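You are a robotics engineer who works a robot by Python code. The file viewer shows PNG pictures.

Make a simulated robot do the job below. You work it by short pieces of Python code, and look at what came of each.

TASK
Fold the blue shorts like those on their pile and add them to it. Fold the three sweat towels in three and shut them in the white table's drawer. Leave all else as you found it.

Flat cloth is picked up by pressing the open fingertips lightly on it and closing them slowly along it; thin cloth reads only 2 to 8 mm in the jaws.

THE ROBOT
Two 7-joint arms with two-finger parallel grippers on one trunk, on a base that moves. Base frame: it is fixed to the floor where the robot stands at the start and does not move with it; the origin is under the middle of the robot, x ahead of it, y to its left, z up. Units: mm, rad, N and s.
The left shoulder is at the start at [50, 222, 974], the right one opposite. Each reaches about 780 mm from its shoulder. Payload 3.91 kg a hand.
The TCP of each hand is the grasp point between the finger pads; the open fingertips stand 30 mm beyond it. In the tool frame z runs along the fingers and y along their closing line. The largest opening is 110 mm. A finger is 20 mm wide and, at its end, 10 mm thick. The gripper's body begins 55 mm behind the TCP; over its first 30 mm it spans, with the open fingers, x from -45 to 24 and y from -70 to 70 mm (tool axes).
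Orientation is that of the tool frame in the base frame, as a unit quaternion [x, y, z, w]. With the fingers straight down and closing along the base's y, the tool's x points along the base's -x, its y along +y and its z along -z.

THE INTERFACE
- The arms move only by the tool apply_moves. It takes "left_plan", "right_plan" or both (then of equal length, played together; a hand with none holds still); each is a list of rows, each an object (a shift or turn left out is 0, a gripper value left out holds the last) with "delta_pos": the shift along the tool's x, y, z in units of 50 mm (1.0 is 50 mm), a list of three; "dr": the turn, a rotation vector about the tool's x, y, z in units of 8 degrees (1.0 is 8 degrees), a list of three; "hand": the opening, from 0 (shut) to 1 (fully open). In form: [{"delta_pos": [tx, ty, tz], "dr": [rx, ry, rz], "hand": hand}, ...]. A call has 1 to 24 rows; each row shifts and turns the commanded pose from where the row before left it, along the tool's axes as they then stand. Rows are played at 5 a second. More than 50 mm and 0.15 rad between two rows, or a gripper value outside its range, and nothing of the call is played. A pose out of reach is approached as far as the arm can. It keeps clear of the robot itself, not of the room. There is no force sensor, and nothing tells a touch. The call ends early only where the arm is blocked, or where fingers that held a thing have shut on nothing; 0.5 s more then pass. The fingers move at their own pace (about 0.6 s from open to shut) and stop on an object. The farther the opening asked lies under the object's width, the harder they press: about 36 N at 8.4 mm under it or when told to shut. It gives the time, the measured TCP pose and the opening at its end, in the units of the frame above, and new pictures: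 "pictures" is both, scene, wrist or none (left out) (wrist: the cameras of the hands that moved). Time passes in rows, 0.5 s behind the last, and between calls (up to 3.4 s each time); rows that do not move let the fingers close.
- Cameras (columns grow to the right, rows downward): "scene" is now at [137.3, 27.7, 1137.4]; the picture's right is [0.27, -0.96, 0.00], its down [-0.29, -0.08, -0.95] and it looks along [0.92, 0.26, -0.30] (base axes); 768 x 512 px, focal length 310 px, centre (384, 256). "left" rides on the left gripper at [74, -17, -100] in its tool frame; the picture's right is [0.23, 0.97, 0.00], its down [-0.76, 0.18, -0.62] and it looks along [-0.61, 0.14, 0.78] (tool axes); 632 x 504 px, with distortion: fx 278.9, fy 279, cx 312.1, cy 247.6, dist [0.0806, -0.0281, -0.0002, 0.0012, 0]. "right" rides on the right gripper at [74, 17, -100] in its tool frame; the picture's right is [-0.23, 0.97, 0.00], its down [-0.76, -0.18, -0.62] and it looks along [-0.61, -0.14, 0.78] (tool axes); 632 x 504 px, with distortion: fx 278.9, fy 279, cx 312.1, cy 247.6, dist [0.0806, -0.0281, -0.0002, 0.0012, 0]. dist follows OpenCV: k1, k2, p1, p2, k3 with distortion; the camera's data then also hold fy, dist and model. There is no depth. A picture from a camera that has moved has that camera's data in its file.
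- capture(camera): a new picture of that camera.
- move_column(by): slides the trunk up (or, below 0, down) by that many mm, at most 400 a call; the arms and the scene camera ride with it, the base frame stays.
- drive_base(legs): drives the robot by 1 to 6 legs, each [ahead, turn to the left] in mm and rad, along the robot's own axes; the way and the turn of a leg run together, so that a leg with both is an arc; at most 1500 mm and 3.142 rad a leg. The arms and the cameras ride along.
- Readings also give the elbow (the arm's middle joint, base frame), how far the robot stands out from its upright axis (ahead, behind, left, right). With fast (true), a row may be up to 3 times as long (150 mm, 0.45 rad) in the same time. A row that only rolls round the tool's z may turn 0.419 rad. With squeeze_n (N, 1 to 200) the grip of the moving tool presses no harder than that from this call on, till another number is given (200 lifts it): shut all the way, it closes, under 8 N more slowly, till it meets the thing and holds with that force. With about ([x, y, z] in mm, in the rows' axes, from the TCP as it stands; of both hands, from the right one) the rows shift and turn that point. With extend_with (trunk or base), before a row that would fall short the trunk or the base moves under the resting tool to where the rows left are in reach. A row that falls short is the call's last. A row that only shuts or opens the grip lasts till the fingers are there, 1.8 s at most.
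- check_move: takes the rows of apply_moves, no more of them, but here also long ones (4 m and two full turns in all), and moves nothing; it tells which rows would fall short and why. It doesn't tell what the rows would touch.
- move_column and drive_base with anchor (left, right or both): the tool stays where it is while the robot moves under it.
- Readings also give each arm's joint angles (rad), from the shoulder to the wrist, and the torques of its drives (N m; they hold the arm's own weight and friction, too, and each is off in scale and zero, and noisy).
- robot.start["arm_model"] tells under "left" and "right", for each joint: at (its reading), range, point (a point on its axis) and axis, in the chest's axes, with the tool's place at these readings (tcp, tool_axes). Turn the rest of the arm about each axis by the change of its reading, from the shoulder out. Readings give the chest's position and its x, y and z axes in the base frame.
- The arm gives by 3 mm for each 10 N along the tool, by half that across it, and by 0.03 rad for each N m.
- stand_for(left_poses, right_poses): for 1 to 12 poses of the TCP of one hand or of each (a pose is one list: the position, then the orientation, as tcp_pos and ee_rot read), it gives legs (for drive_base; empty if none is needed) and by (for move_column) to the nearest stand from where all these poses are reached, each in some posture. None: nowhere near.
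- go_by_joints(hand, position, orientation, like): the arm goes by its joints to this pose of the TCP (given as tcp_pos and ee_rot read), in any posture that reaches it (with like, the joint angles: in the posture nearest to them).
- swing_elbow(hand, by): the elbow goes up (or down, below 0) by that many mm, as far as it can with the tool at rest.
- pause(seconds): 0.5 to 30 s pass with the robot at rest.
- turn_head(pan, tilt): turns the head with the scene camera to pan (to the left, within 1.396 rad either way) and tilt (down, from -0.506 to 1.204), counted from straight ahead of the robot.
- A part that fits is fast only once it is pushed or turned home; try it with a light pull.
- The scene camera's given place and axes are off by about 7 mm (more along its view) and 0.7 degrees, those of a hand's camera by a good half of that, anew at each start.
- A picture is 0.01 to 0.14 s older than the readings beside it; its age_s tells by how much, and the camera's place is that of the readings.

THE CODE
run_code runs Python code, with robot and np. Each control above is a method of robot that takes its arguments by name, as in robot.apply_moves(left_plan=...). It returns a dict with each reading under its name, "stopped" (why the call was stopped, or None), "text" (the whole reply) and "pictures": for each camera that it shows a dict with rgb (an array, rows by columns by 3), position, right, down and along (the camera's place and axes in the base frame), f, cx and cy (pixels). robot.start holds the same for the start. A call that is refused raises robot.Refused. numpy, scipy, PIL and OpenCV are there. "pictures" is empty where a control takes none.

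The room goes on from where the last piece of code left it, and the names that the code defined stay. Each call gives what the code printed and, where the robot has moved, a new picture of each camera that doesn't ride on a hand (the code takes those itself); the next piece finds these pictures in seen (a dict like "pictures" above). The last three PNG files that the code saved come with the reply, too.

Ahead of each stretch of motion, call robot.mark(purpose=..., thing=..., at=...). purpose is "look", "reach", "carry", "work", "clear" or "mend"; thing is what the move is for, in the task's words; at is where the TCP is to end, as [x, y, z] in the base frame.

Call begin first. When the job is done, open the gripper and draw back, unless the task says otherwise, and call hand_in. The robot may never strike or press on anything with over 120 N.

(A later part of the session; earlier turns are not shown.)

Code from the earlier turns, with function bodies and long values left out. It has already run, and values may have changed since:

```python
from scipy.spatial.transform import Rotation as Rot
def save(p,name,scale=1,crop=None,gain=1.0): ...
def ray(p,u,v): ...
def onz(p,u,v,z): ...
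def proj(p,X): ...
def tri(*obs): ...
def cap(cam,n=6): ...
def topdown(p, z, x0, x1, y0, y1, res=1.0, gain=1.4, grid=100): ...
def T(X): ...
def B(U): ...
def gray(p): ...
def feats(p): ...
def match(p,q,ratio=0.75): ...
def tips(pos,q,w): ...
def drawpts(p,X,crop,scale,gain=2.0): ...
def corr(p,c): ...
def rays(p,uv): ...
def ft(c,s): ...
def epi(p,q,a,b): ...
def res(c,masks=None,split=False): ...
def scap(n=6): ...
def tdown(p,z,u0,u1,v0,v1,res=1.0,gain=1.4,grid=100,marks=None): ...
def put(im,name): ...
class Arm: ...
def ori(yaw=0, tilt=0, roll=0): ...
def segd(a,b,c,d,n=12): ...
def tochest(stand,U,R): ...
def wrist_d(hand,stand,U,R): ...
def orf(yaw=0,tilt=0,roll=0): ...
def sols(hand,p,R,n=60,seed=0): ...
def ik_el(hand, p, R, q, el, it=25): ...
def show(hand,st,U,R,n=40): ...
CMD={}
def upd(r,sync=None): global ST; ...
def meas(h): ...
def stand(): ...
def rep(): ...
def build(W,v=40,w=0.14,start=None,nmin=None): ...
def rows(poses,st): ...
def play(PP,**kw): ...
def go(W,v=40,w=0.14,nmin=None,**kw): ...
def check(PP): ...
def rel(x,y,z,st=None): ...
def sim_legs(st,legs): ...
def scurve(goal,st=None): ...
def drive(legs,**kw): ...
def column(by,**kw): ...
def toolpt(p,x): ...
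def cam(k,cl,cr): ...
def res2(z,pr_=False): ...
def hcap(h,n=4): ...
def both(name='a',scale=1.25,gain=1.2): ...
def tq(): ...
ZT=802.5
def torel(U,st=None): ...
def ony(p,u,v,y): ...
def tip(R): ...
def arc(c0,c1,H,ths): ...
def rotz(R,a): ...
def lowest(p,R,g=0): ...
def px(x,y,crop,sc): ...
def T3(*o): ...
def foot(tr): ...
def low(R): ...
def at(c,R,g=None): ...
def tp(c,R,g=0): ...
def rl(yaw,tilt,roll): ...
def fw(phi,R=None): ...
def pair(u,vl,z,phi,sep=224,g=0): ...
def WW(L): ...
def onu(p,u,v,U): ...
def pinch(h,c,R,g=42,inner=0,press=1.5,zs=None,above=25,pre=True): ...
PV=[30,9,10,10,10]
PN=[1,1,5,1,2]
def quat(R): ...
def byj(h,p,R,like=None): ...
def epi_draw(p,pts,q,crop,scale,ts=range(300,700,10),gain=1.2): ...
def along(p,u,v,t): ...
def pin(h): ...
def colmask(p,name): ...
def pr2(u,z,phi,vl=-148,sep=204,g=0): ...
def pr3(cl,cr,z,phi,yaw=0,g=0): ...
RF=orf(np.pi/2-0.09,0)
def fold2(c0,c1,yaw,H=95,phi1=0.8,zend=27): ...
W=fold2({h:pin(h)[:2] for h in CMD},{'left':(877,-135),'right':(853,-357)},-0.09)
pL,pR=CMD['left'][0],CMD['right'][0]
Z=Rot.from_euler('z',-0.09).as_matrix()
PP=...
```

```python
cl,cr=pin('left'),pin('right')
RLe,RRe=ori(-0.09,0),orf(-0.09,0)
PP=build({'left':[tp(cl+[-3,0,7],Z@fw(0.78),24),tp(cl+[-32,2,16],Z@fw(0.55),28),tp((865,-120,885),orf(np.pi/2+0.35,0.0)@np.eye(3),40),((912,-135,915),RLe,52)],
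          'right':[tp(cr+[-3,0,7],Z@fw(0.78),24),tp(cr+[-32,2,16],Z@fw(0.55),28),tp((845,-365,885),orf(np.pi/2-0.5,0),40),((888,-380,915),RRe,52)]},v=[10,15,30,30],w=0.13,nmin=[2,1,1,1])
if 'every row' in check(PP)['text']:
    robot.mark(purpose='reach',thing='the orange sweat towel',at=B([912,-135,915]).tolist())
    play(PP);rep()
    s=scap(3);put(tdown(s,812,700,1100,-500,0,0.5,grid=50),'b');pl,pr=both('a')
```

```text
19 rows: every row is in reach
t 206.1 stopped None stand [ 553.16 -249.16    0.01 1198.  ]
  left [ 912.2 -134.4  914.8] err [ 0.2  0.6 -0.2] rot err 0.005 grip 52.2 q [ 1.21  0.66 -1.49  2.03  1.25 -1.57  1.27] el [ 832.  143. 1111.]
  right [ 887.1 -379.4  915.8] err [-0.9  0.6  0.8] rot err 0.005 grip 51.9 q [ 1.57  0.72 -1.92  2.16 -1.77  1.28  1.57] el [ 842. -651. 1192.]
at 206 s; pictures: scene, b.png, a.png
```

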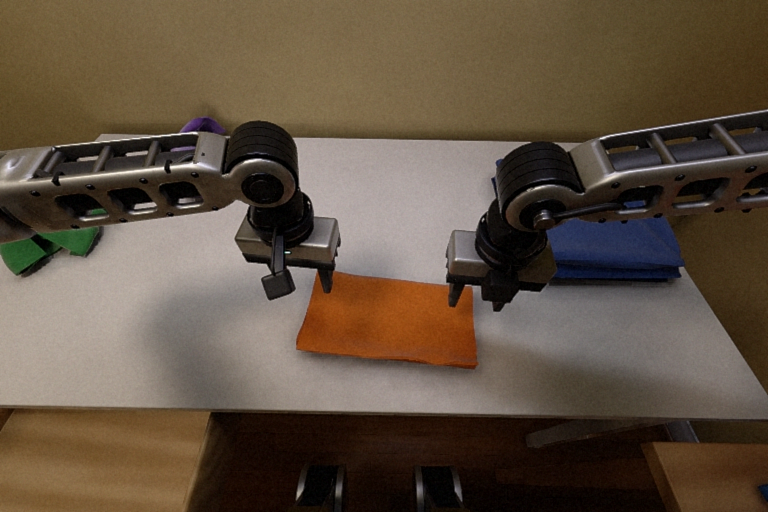

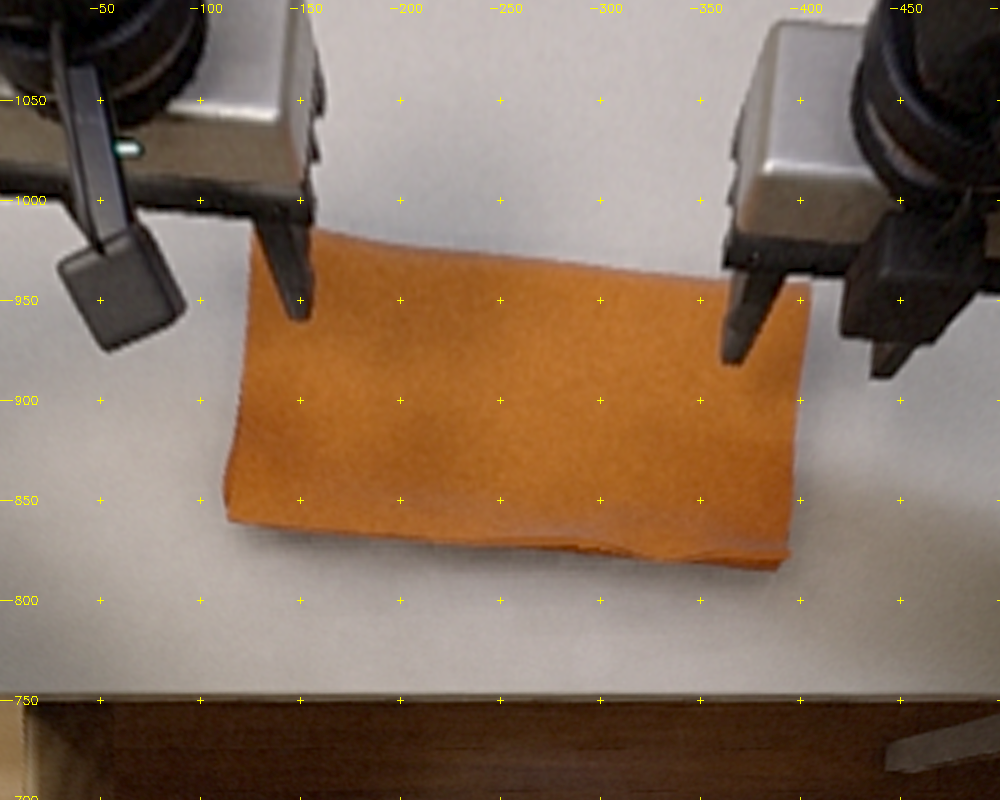

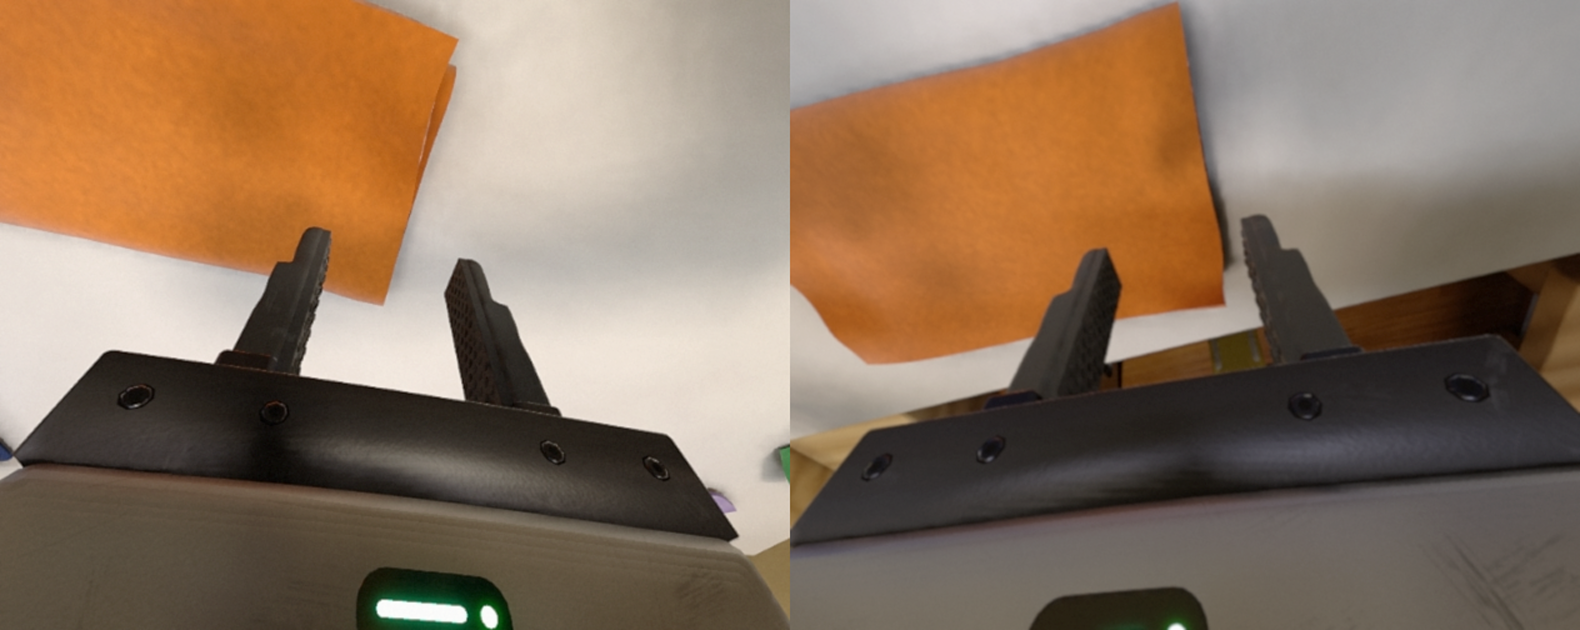

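```python
def endgrip(cl,cr,yaw,g=52,zc=2.8):
    """cl,cr: middle of the packet's left and right end"""
    Z=Rot.from_euler('z',yaw).as_matrix();b=Z@[0,1,0];W={}
    for h,c,sg,R0 in(('left',cl,1,ori(0,0)),('right',cr,-1,orf(0,0))):
        R=Z@Rot.from_euler('x',-0.12*sg).as_matrix()@R0
        c0=np.array([c[0],c[1],ZT+zc])-sg*b*(g/2-4);inw=-sg*b+[0,0,0.1]
        f=lambda c,gg:(c-R@[0,0,30.],R,gg)
        W[h]=[f(c0+[0,0,28],g),f(c0,g),f(c0+inw*(g-24)/2*0.85,24),f(c0+inw*(g-14)/2*0.85,0),f(c0+inw*(g-14)/2*0.85+[0,0,0.7],0)]
    return W
robot.mark(purpose='reach',thing='the orange sweat towel',at=B([911,-150,835]).tolist())
go(endgrip((913,-120),(888,-399),-0.09),v=PV,nmin=PN);rep();both('a')
```

```text
t 209.6 stopped None stand [ 553.16 -249.16    0.01 1198.1 ]
  left [ 910.5 -153.7  838.5] err [0.6 0.7 1.1] rot err 0.008 grip 12.6 q [ 1.03  0.64 -1.53  1.92  1.11 -1.33  1.19] el [ 816.  139. 1071.]
  right [ 890.2 -364.3  839.7] err [-0.9  0.3  2.3] rot err 0.007 grip 12.6 q [ 1.38  0.7  -1.98  2.04 -1.97  1.05  1.55] el [ 840. -646. 1146.]
at 210 s; pictures: scene, a.png
```

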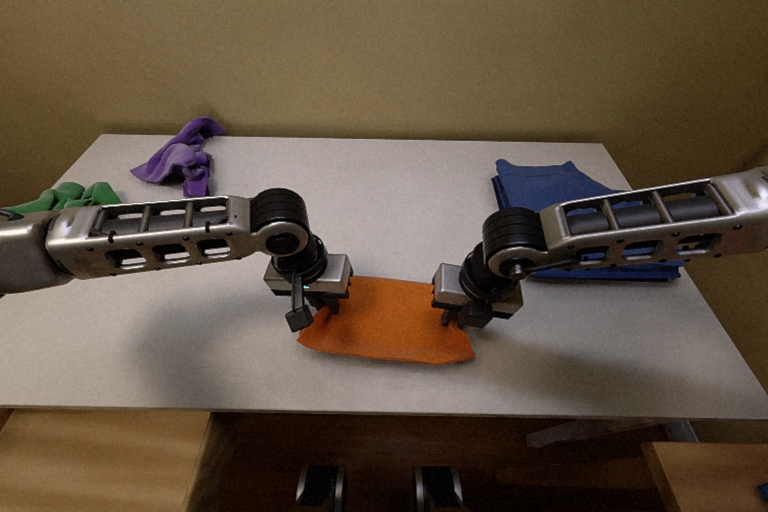

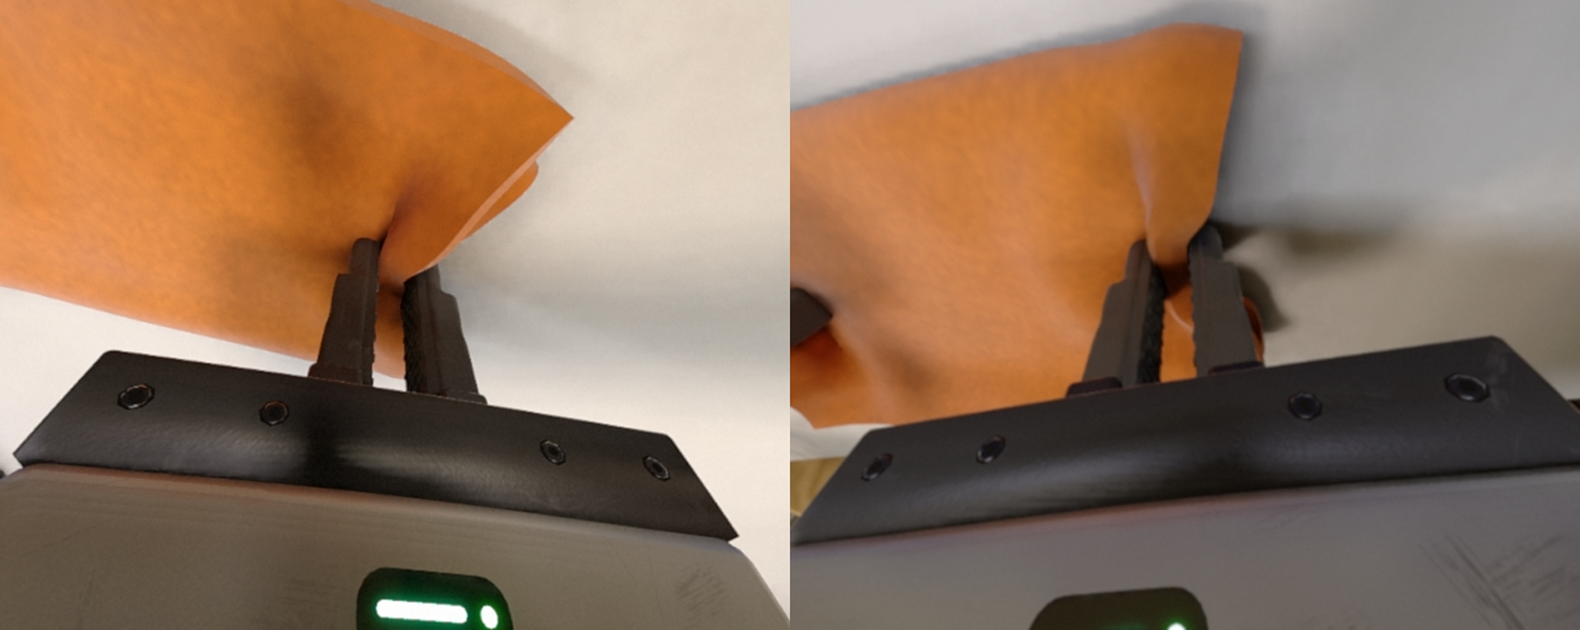

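```python
def pairmove(C,dpsi,start=None):
    st=start or CMD;C0=(st['left'][0]+st['right'][0])/2;Zr=Rot.from_euler('z',dpsi).as_matrix()
    return {h:(np.array(C,float)+Zr@(st[h][0]-C0),Zr@st[h][1],st[h][2]) for h in st}
def pairW(L): 
    P=[pairmove(*a) for a in L];return {h:[p[h] for p in P] for h in CMD}
def pairpose():
    C=(CMD['left'][0]+CMD['right'][0])/2;d=CMD['left'][0]-CMD['right'][0];return C,np.arctan2(d[1],d[0])-np.pi/2
DC=np.array([603,212]);THD=1.0
def to_drawer_plan():
    C,psi=pairpose();st=stand();dth=st[2]-THD
    Ct=st[:2]+Rot.from_euler('z',dth).as_matrix()[:2,:2]@(DC-st[:2])
    W=pairW([(C+[0,0,45],0),([*(C[:2]*0.6+Ct*0.4),925],(dth-psi)*0.4),([*Ct,930],dth-psi)])
    return build(W,v=[15,28,28],w=0.11)
PP=to_drawer_plan()
if 'every row' in check(PP)['text']:
    robot.mark(purpose='carry',thing='the orange sweat towel',at=B([603,212,720]).tolist())
    play(PP);rep();s=scap(1);save(s,'b',1.5,gain=1.4);both('a')
```

```text
13 rows: every row is in reach
t 212.7 stopped None stand [ 553.16 -249.16    0.01 1198.  ]
  left [1054.7   19.9  930.1] err [-0.1  0.9  0.1] rot err 0.004 grip 11.7 q [ 1.32  0.77 -1.43  1.35  1.51 -1.54 -0.43] el [ 821.  169. 1144.]
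  right [877.9 -96.6 930.5] err [-0.3 -0.2  0.5] rot err 0.008 grip 7.5 q [ 1.44 -0.19 -1.72  1.54 -1.8   1.4   2.77] el [ 891. -394. 1158.]
at 213 s; pictures: scene, b.png, a.png
```

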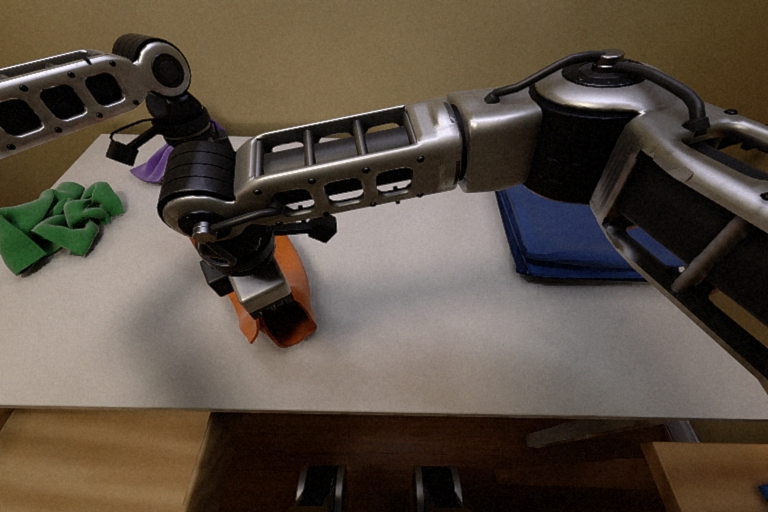

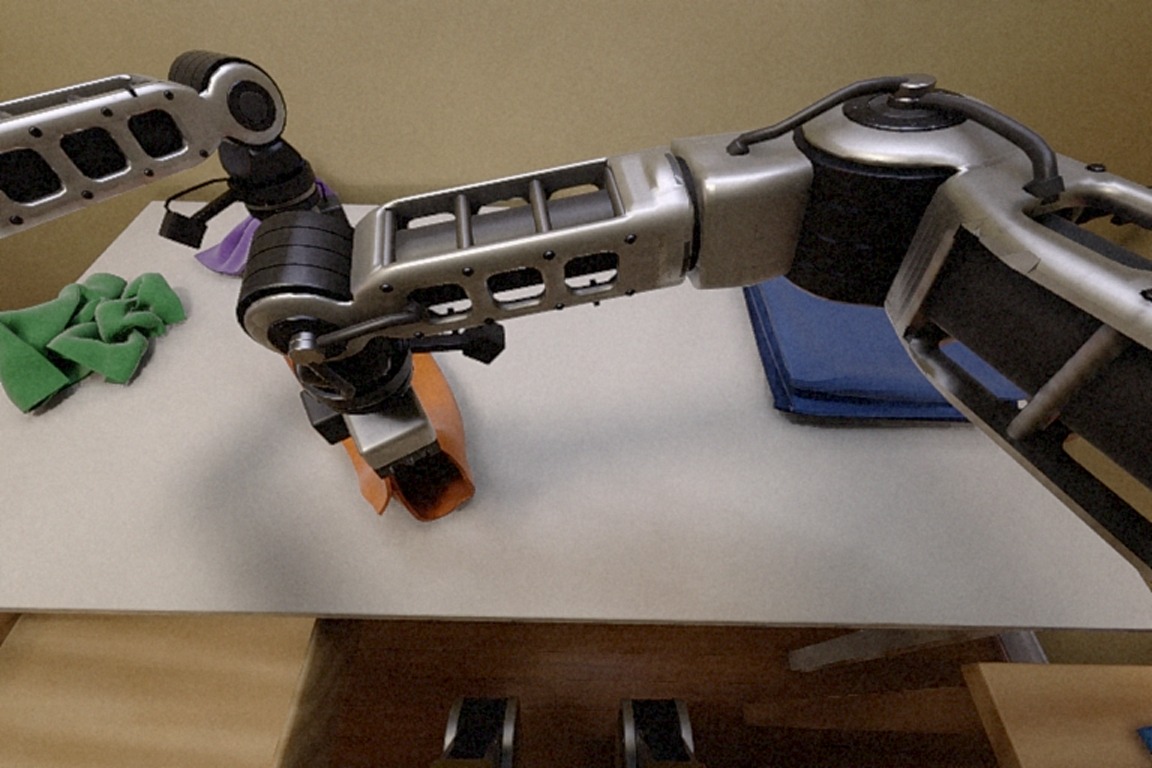

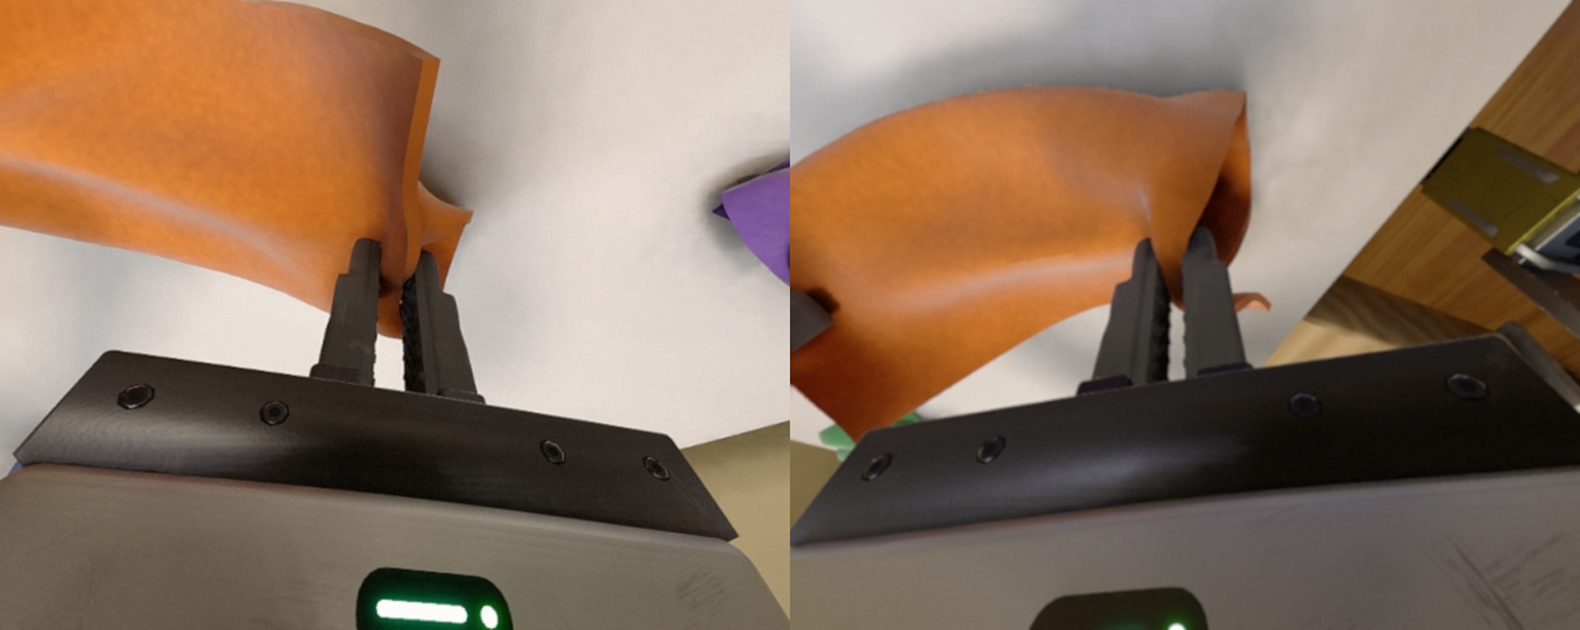

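```python
s=scap(4);save(s,'a',7,crop=(200,220,350,370),gain=2.0)
pl,pr=hcap('left'),hcap('right');save(pl,'b',3,crop=(150,0,450,320),gain=1.2);save(pr,'c',3,crop=(150,40,450,320),gain=1.2)
```

```text
at 213 s; pictures: a.png, b.png, c.png
```

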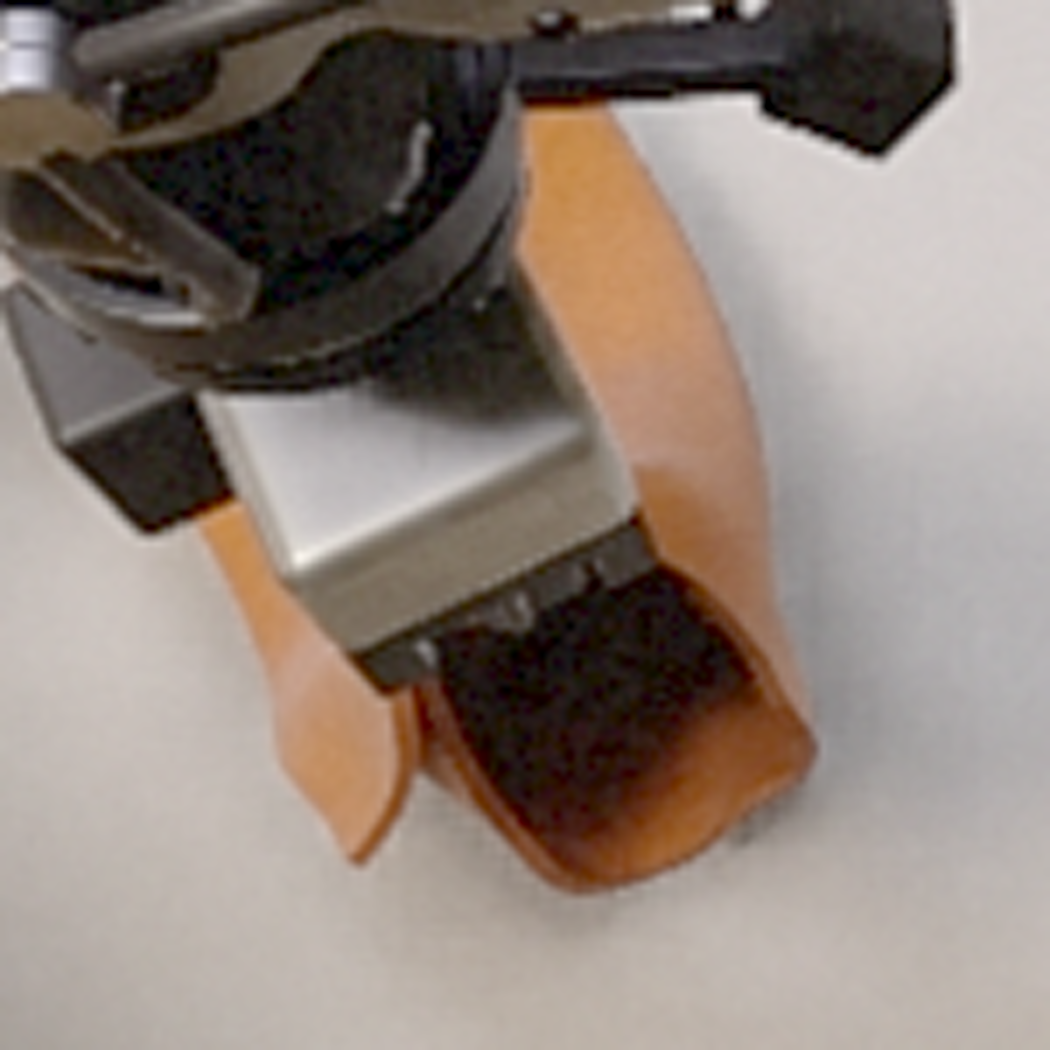

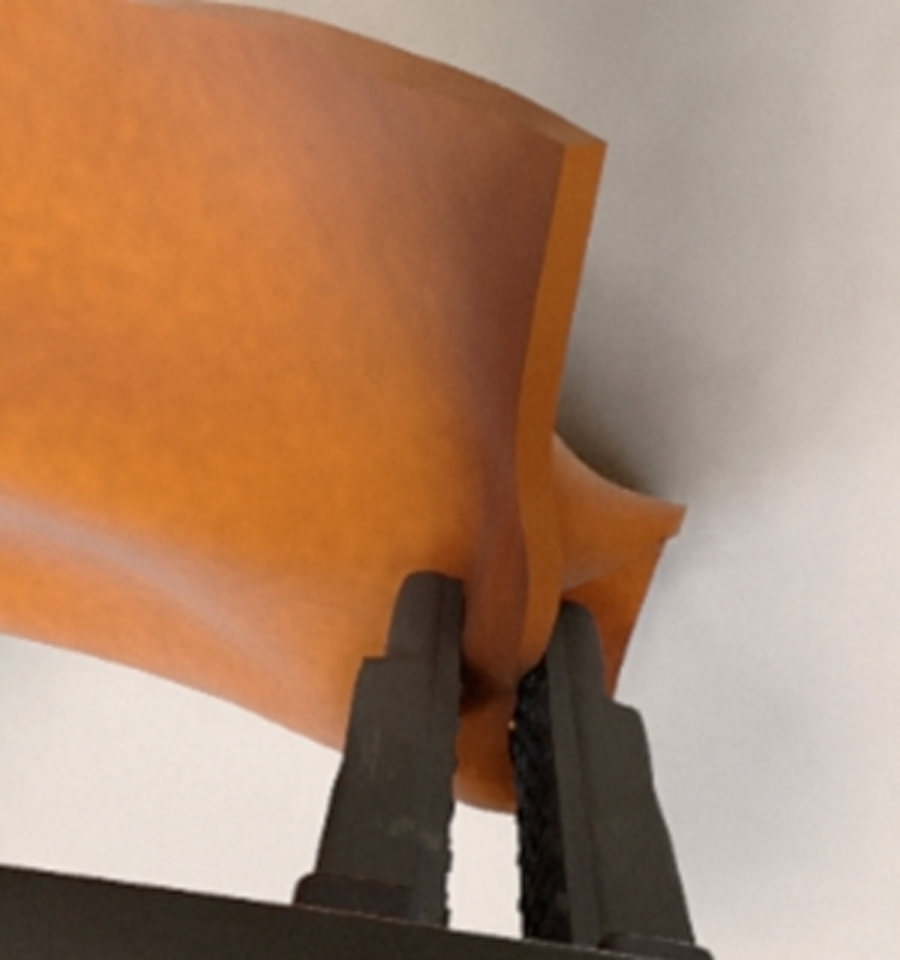

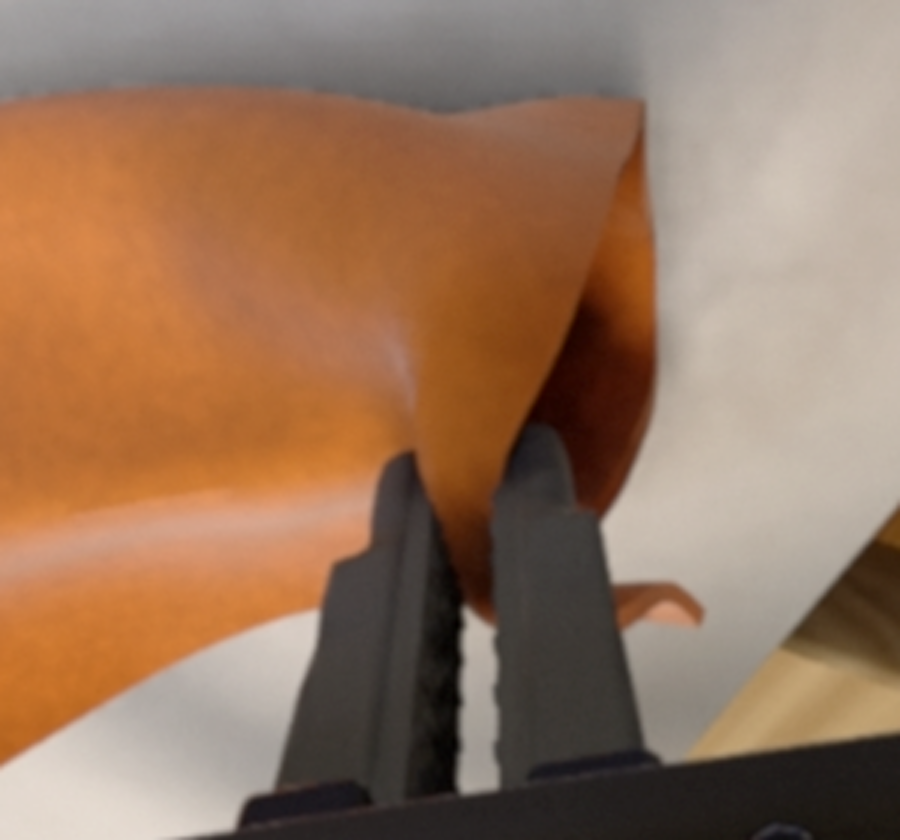

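```python
robot.mark(purpose='carry',thing='the orange sweat towel',at=B([603,212,800]).tolist())
C,psi=pairpose();go(pairW([(C+[0,0,30],0)]),v=15)
drive([[0,THD-stand()[2]]]);print(pairpose())
C,psi=pairpose()
PP=build(pairW([([*DC,900],-psi),([*DC,812],-psi)]),v=25)
if 'every row' in check(PP)['text']:
    play(PP);rep();s=scap(2);save(s,'b',1.5,gain=1.4);both('a')
```

```text
t 217.4 stopped None stand [ 552.31 -254.28    1.01 1198.  ]
  left [596.8 317.9 960.2] err [0. 0. 0.] rot err 0.000 grip 12.3 q [ 1.36  0.79 -1.4   1.38  1.53 -1.61 -0.41] el [ 342.  203. 1155.]
  right [599.4 106.9 961.4] err [0. 0. 0.] rot err 0.000 grip 8.4 q [ 1.49 -0.18 -1.66  1.57 -1.76  1.44  2.76] el [ 859.  -42. 1174.]
(array([598.1 , 212.42, 960.8 ]), np.float64(0.012084164280649734))
6 rows: every row is in reach
t 219.5 stopped None stand [ 552.31 -254.28    1.01 1198.2 ]
  left [602.5 316.9 810.8] err [-0.5 -0.6 -0.6] rot err 0.004 grip 12.3 q [ 1.13  0.65 -1.48  1.13  1.43 -1.32 -0.53] el [ 374.  190. 1093.]
  right [602.4 106.3 812.2] err [-0.6 -0.2 -0.4] rot err 0.002 grip 8.4 q [ 1.23 -0.22 -1.91  1.35 -1.98  1.2   2.73] el [ 840.  -54. 1095.]
at 220 s; pictures: scene, b.png, a.png
```

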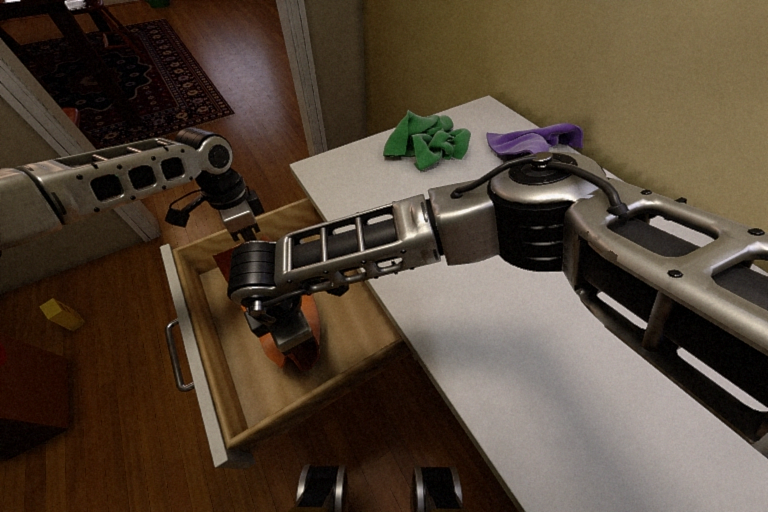

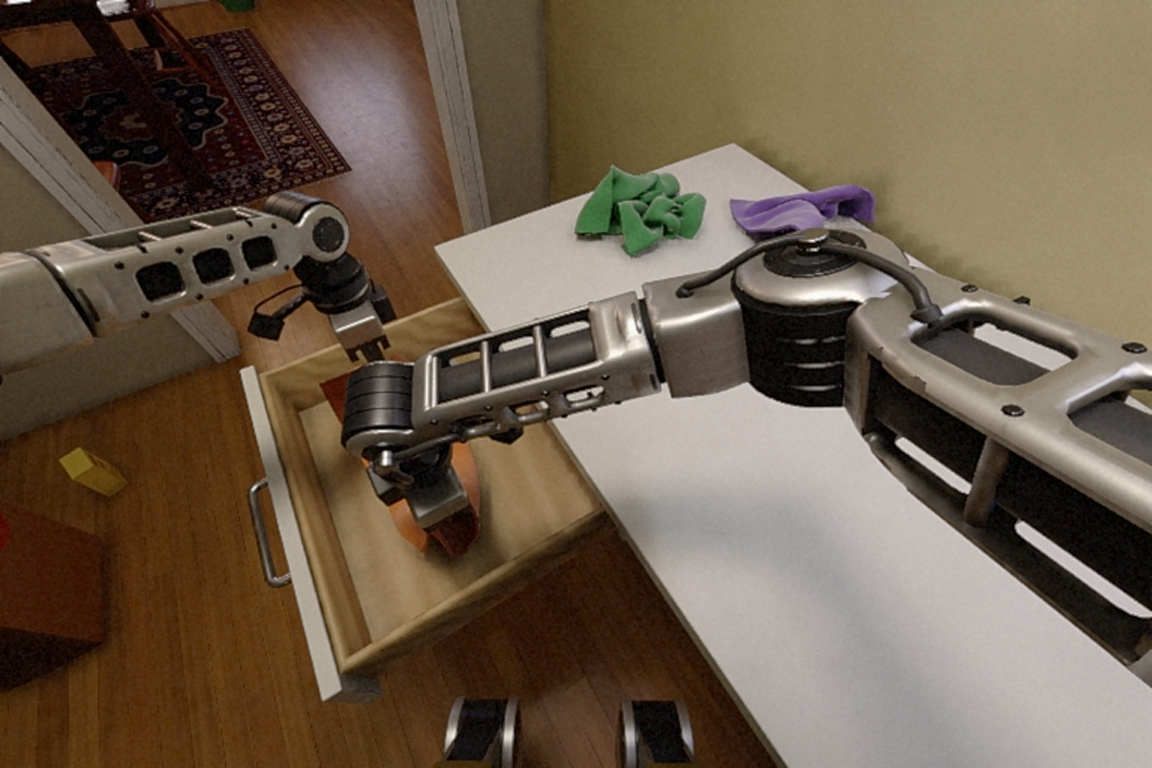

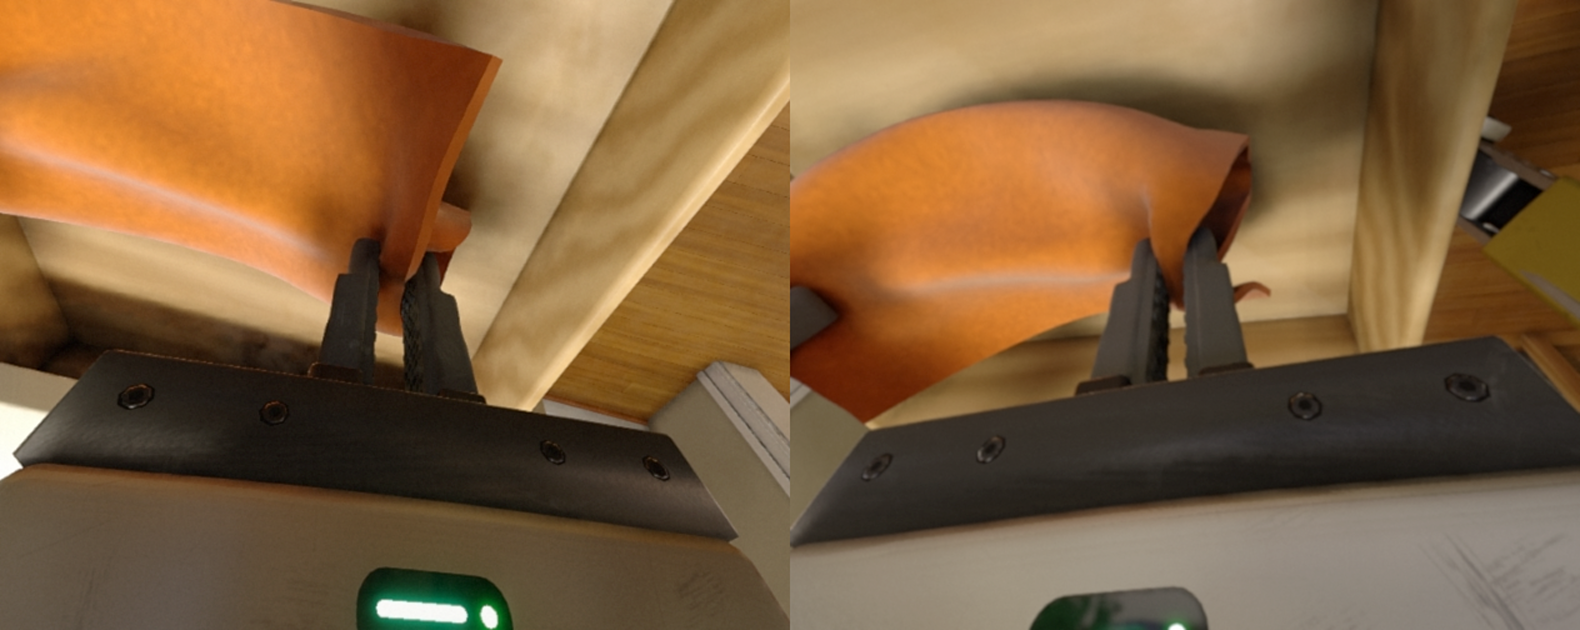

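```python
import inspect
s=scap(2);save(s,'s',1.6,gain=1.3)
a,b=both('a')
rep()
```

```text
t 219.5 stopped None stand [ 552.31 -254.28    1.01 1198.2 ]
  left [602.5 316.9 810.8] err [-0.5 -0.6 -0.6] rot err 0.004 grip 12.3 q [ 1.13  0.65 -1.48  1.13  1.43 -1.32 -0.53] el [ 374.  190. 1093.]
  right [602.4 106.3 812.2] err [-0.6 -0.2 -0.4] rot err 0.002 grip 8.4 q [ 1.23 -0.22 -1.91  1.35 -1.98  1.2   2.73] el [ 840.  -54. 1095.]
at 220 s; pictures: s.png, a.png
```

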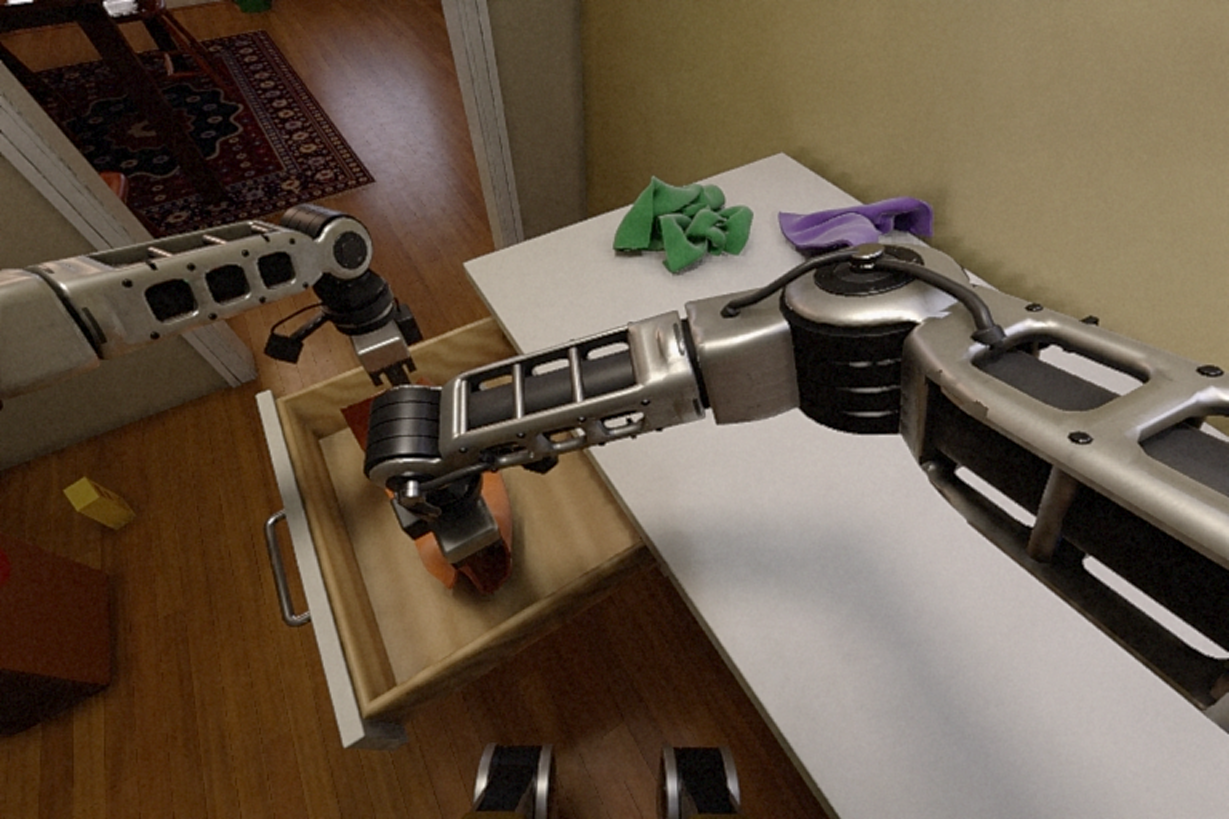

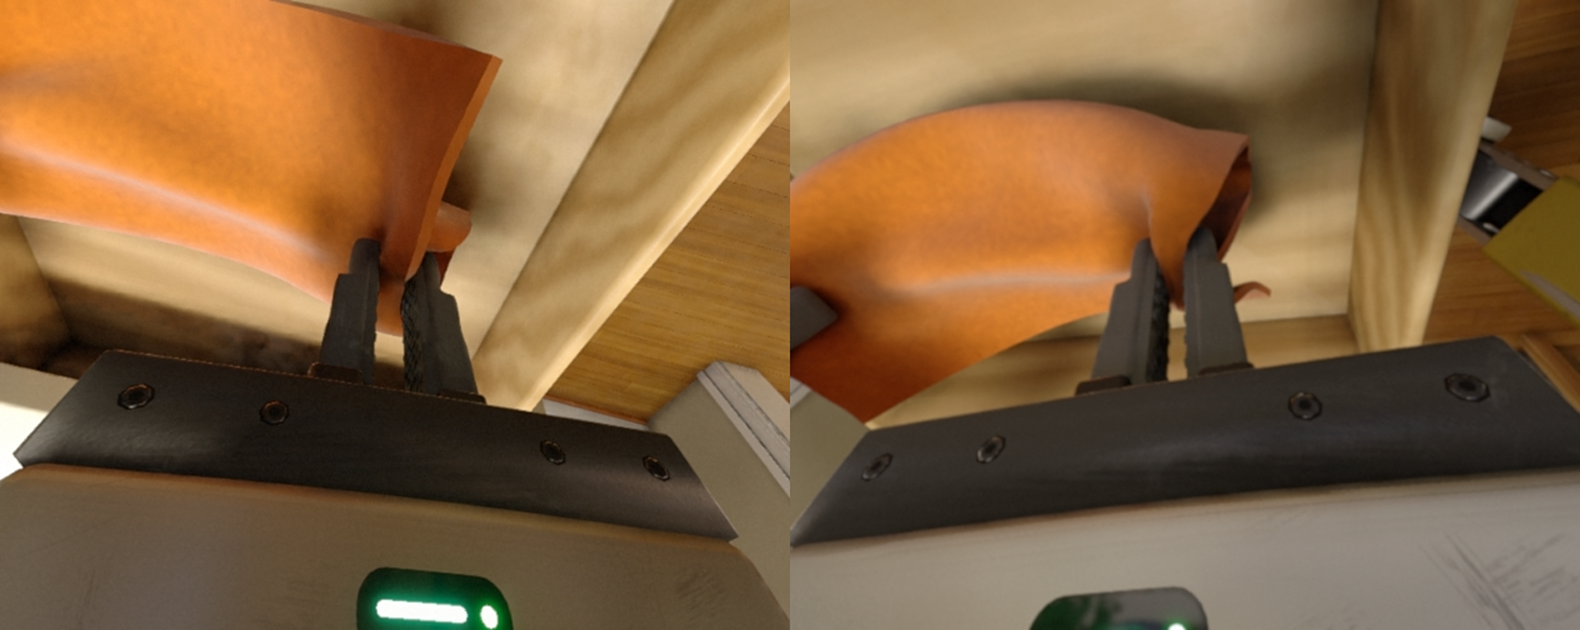

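```python
PP=build(pairW([([*DC,722],0)]),v=11)
check(PP)
robot.mark(purpose='carry',thing='orange sweat towel',at=B([603,317,722]).tolist())
play(PP);rep()
s=scap(2);save(s,'s',3,crop=(130,170,430,480),gain=1.5)
a,b=both('a')
```

```text
9 rows: every row is in reach
t 221.9 stopped None stand [ 552.31 -254.28    1.01 1198.6 ]
  left [602.2 317.6 722.2] err [-0.8  0.1  0.8] rot err 0.005 grip 12.3 q [ 0.99  0.47 -1.47  0.78  1.41 -1.16 -0.7 ] el [ 415.  169. 1049.]
  right [602.5 106.  723. ] err [-0.5 -0.4  0.4] rot err 0.002 grip 8.4 q [ 1.   -0.28 -1.97  1.07 -2.1   1.07  2.61] el [ 808.  -75. 1039.]
at 222 s; pictures: scene, s.png, a.png
```

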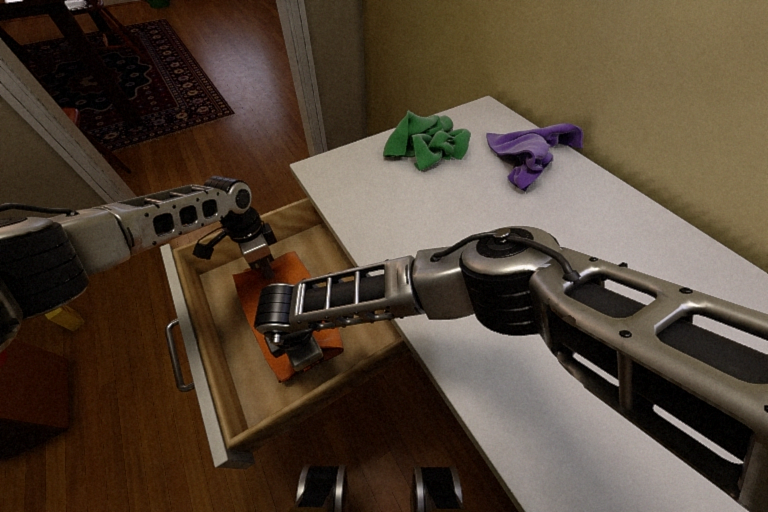

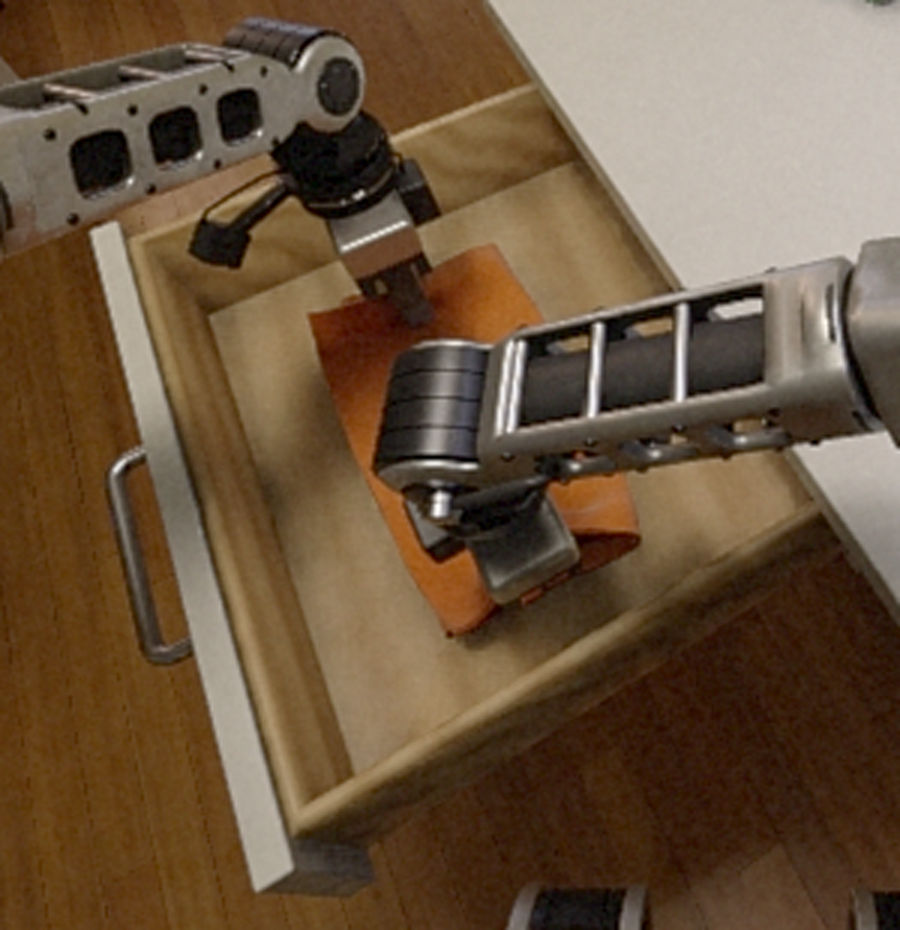

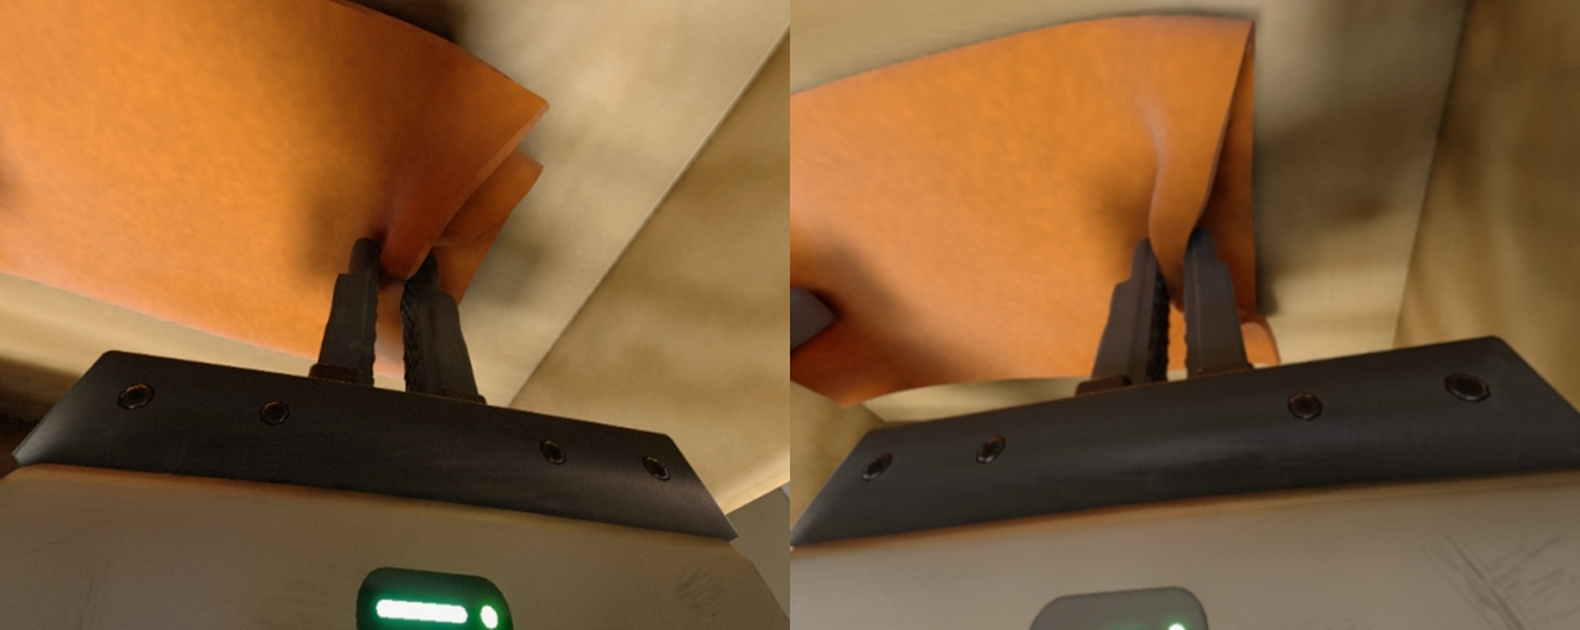

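```python
s=scap(6);save(s,'s',6,crop=(370,95,600,200),gain=1.3)
put(tdown(s,ZT+5,950,1420,100,520,0.45,1.3,50),'t')
S_prev=s
print(T(s['position']))
```

```text
[ 620.37 -143.17 1291.77]
at 222 s; pictures: s.png, t.png
```

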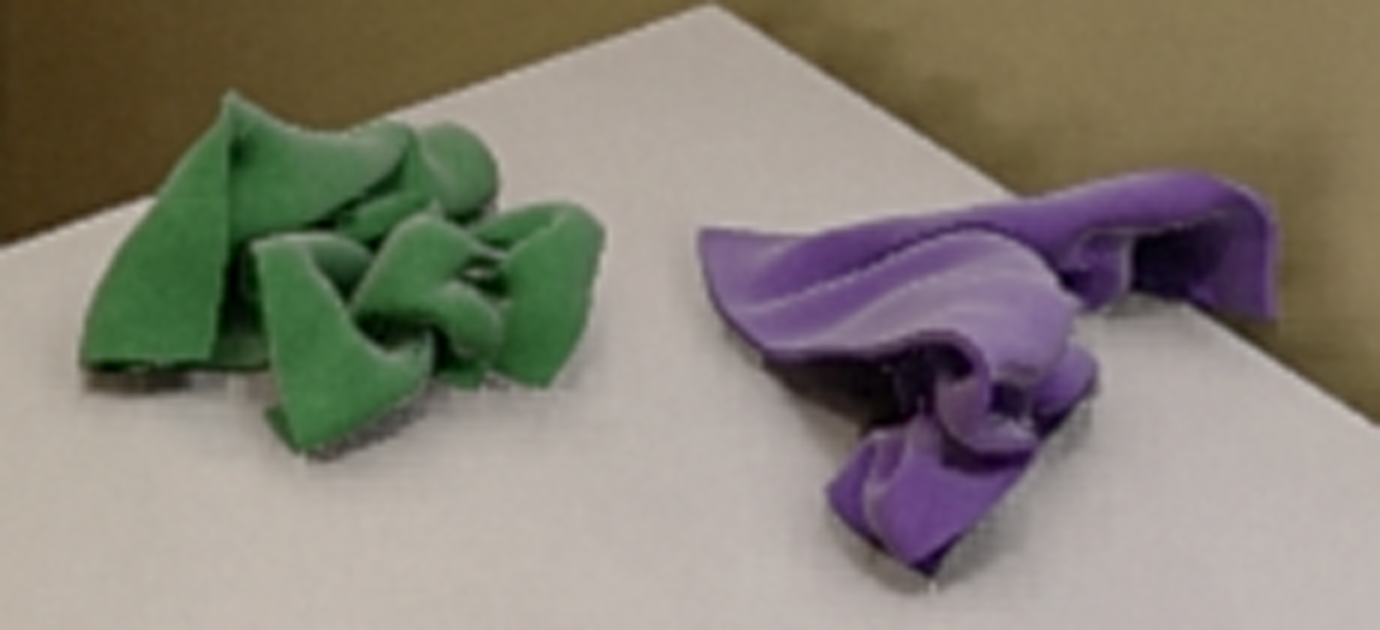

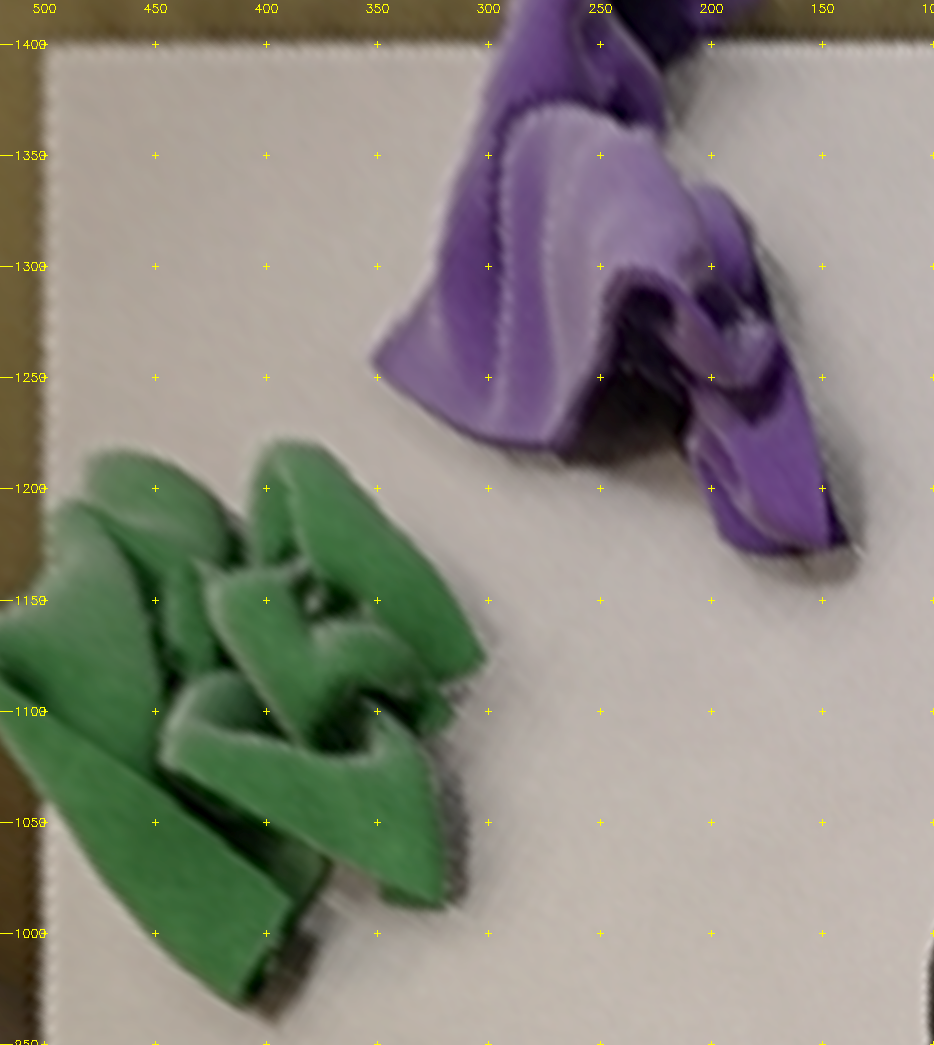

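```python
pl,Rl,_=CMD['left'];pr_,Rr,_=CMD['right']
W={'left':[(pl+[0,1,-7],Rl,10),(pl+[0,6,-7],Rl,30),(pl+[0,8,12],Rl,38),(pl+[0,10,70],Rl,42),(pl+[0,20,190],Rl,42)],
   'right':[(pr_+[0,-1,-7],Rr,6),(pr_+[0,-6,-7],Rr,28),(pr_+[0,-8,12],Rr,38),(pr_+[5,-8,70],Rr,42),(pr_+[40,0,190],Rr,42)]}
PP=build(W,v=[8,8,12,30,40],nmin=[1,3,2,1,1]);check(PP)
robot.mark(purpose='clear',thing='orange sweat towel',at=B(pl+[0,20,190]).tolist())
play(PP);rep()
s=scap(2);save(s,'s',3,crop=(130,170,430,480),gain=1.5)
a,b=both('a')
```

```text
12 rows: every row is in reach
t 224.9 stopped None stand [ 552.3  -254.18    1.01 1198.  ]
  left [602.3 337.6 912.1] err [-0.7  0.   0.7] rot err 0.003 grip 42.3 q [ 1.28  0.71 -1.4   1.21  1.47 -1.53 -0.53] el [ 363.  201. 1133.]
  right [642.6 105.6 913. ] err [-0.4 -0.8  0.4] rot err 0.003 grip 42.3 q [ 1.34 -0.05 -1.67  1.61 -1.92  1.44  2.69] el [ 892.  -62. 1128.]
at 225 s; pictures: scene, s.png, a.png
```

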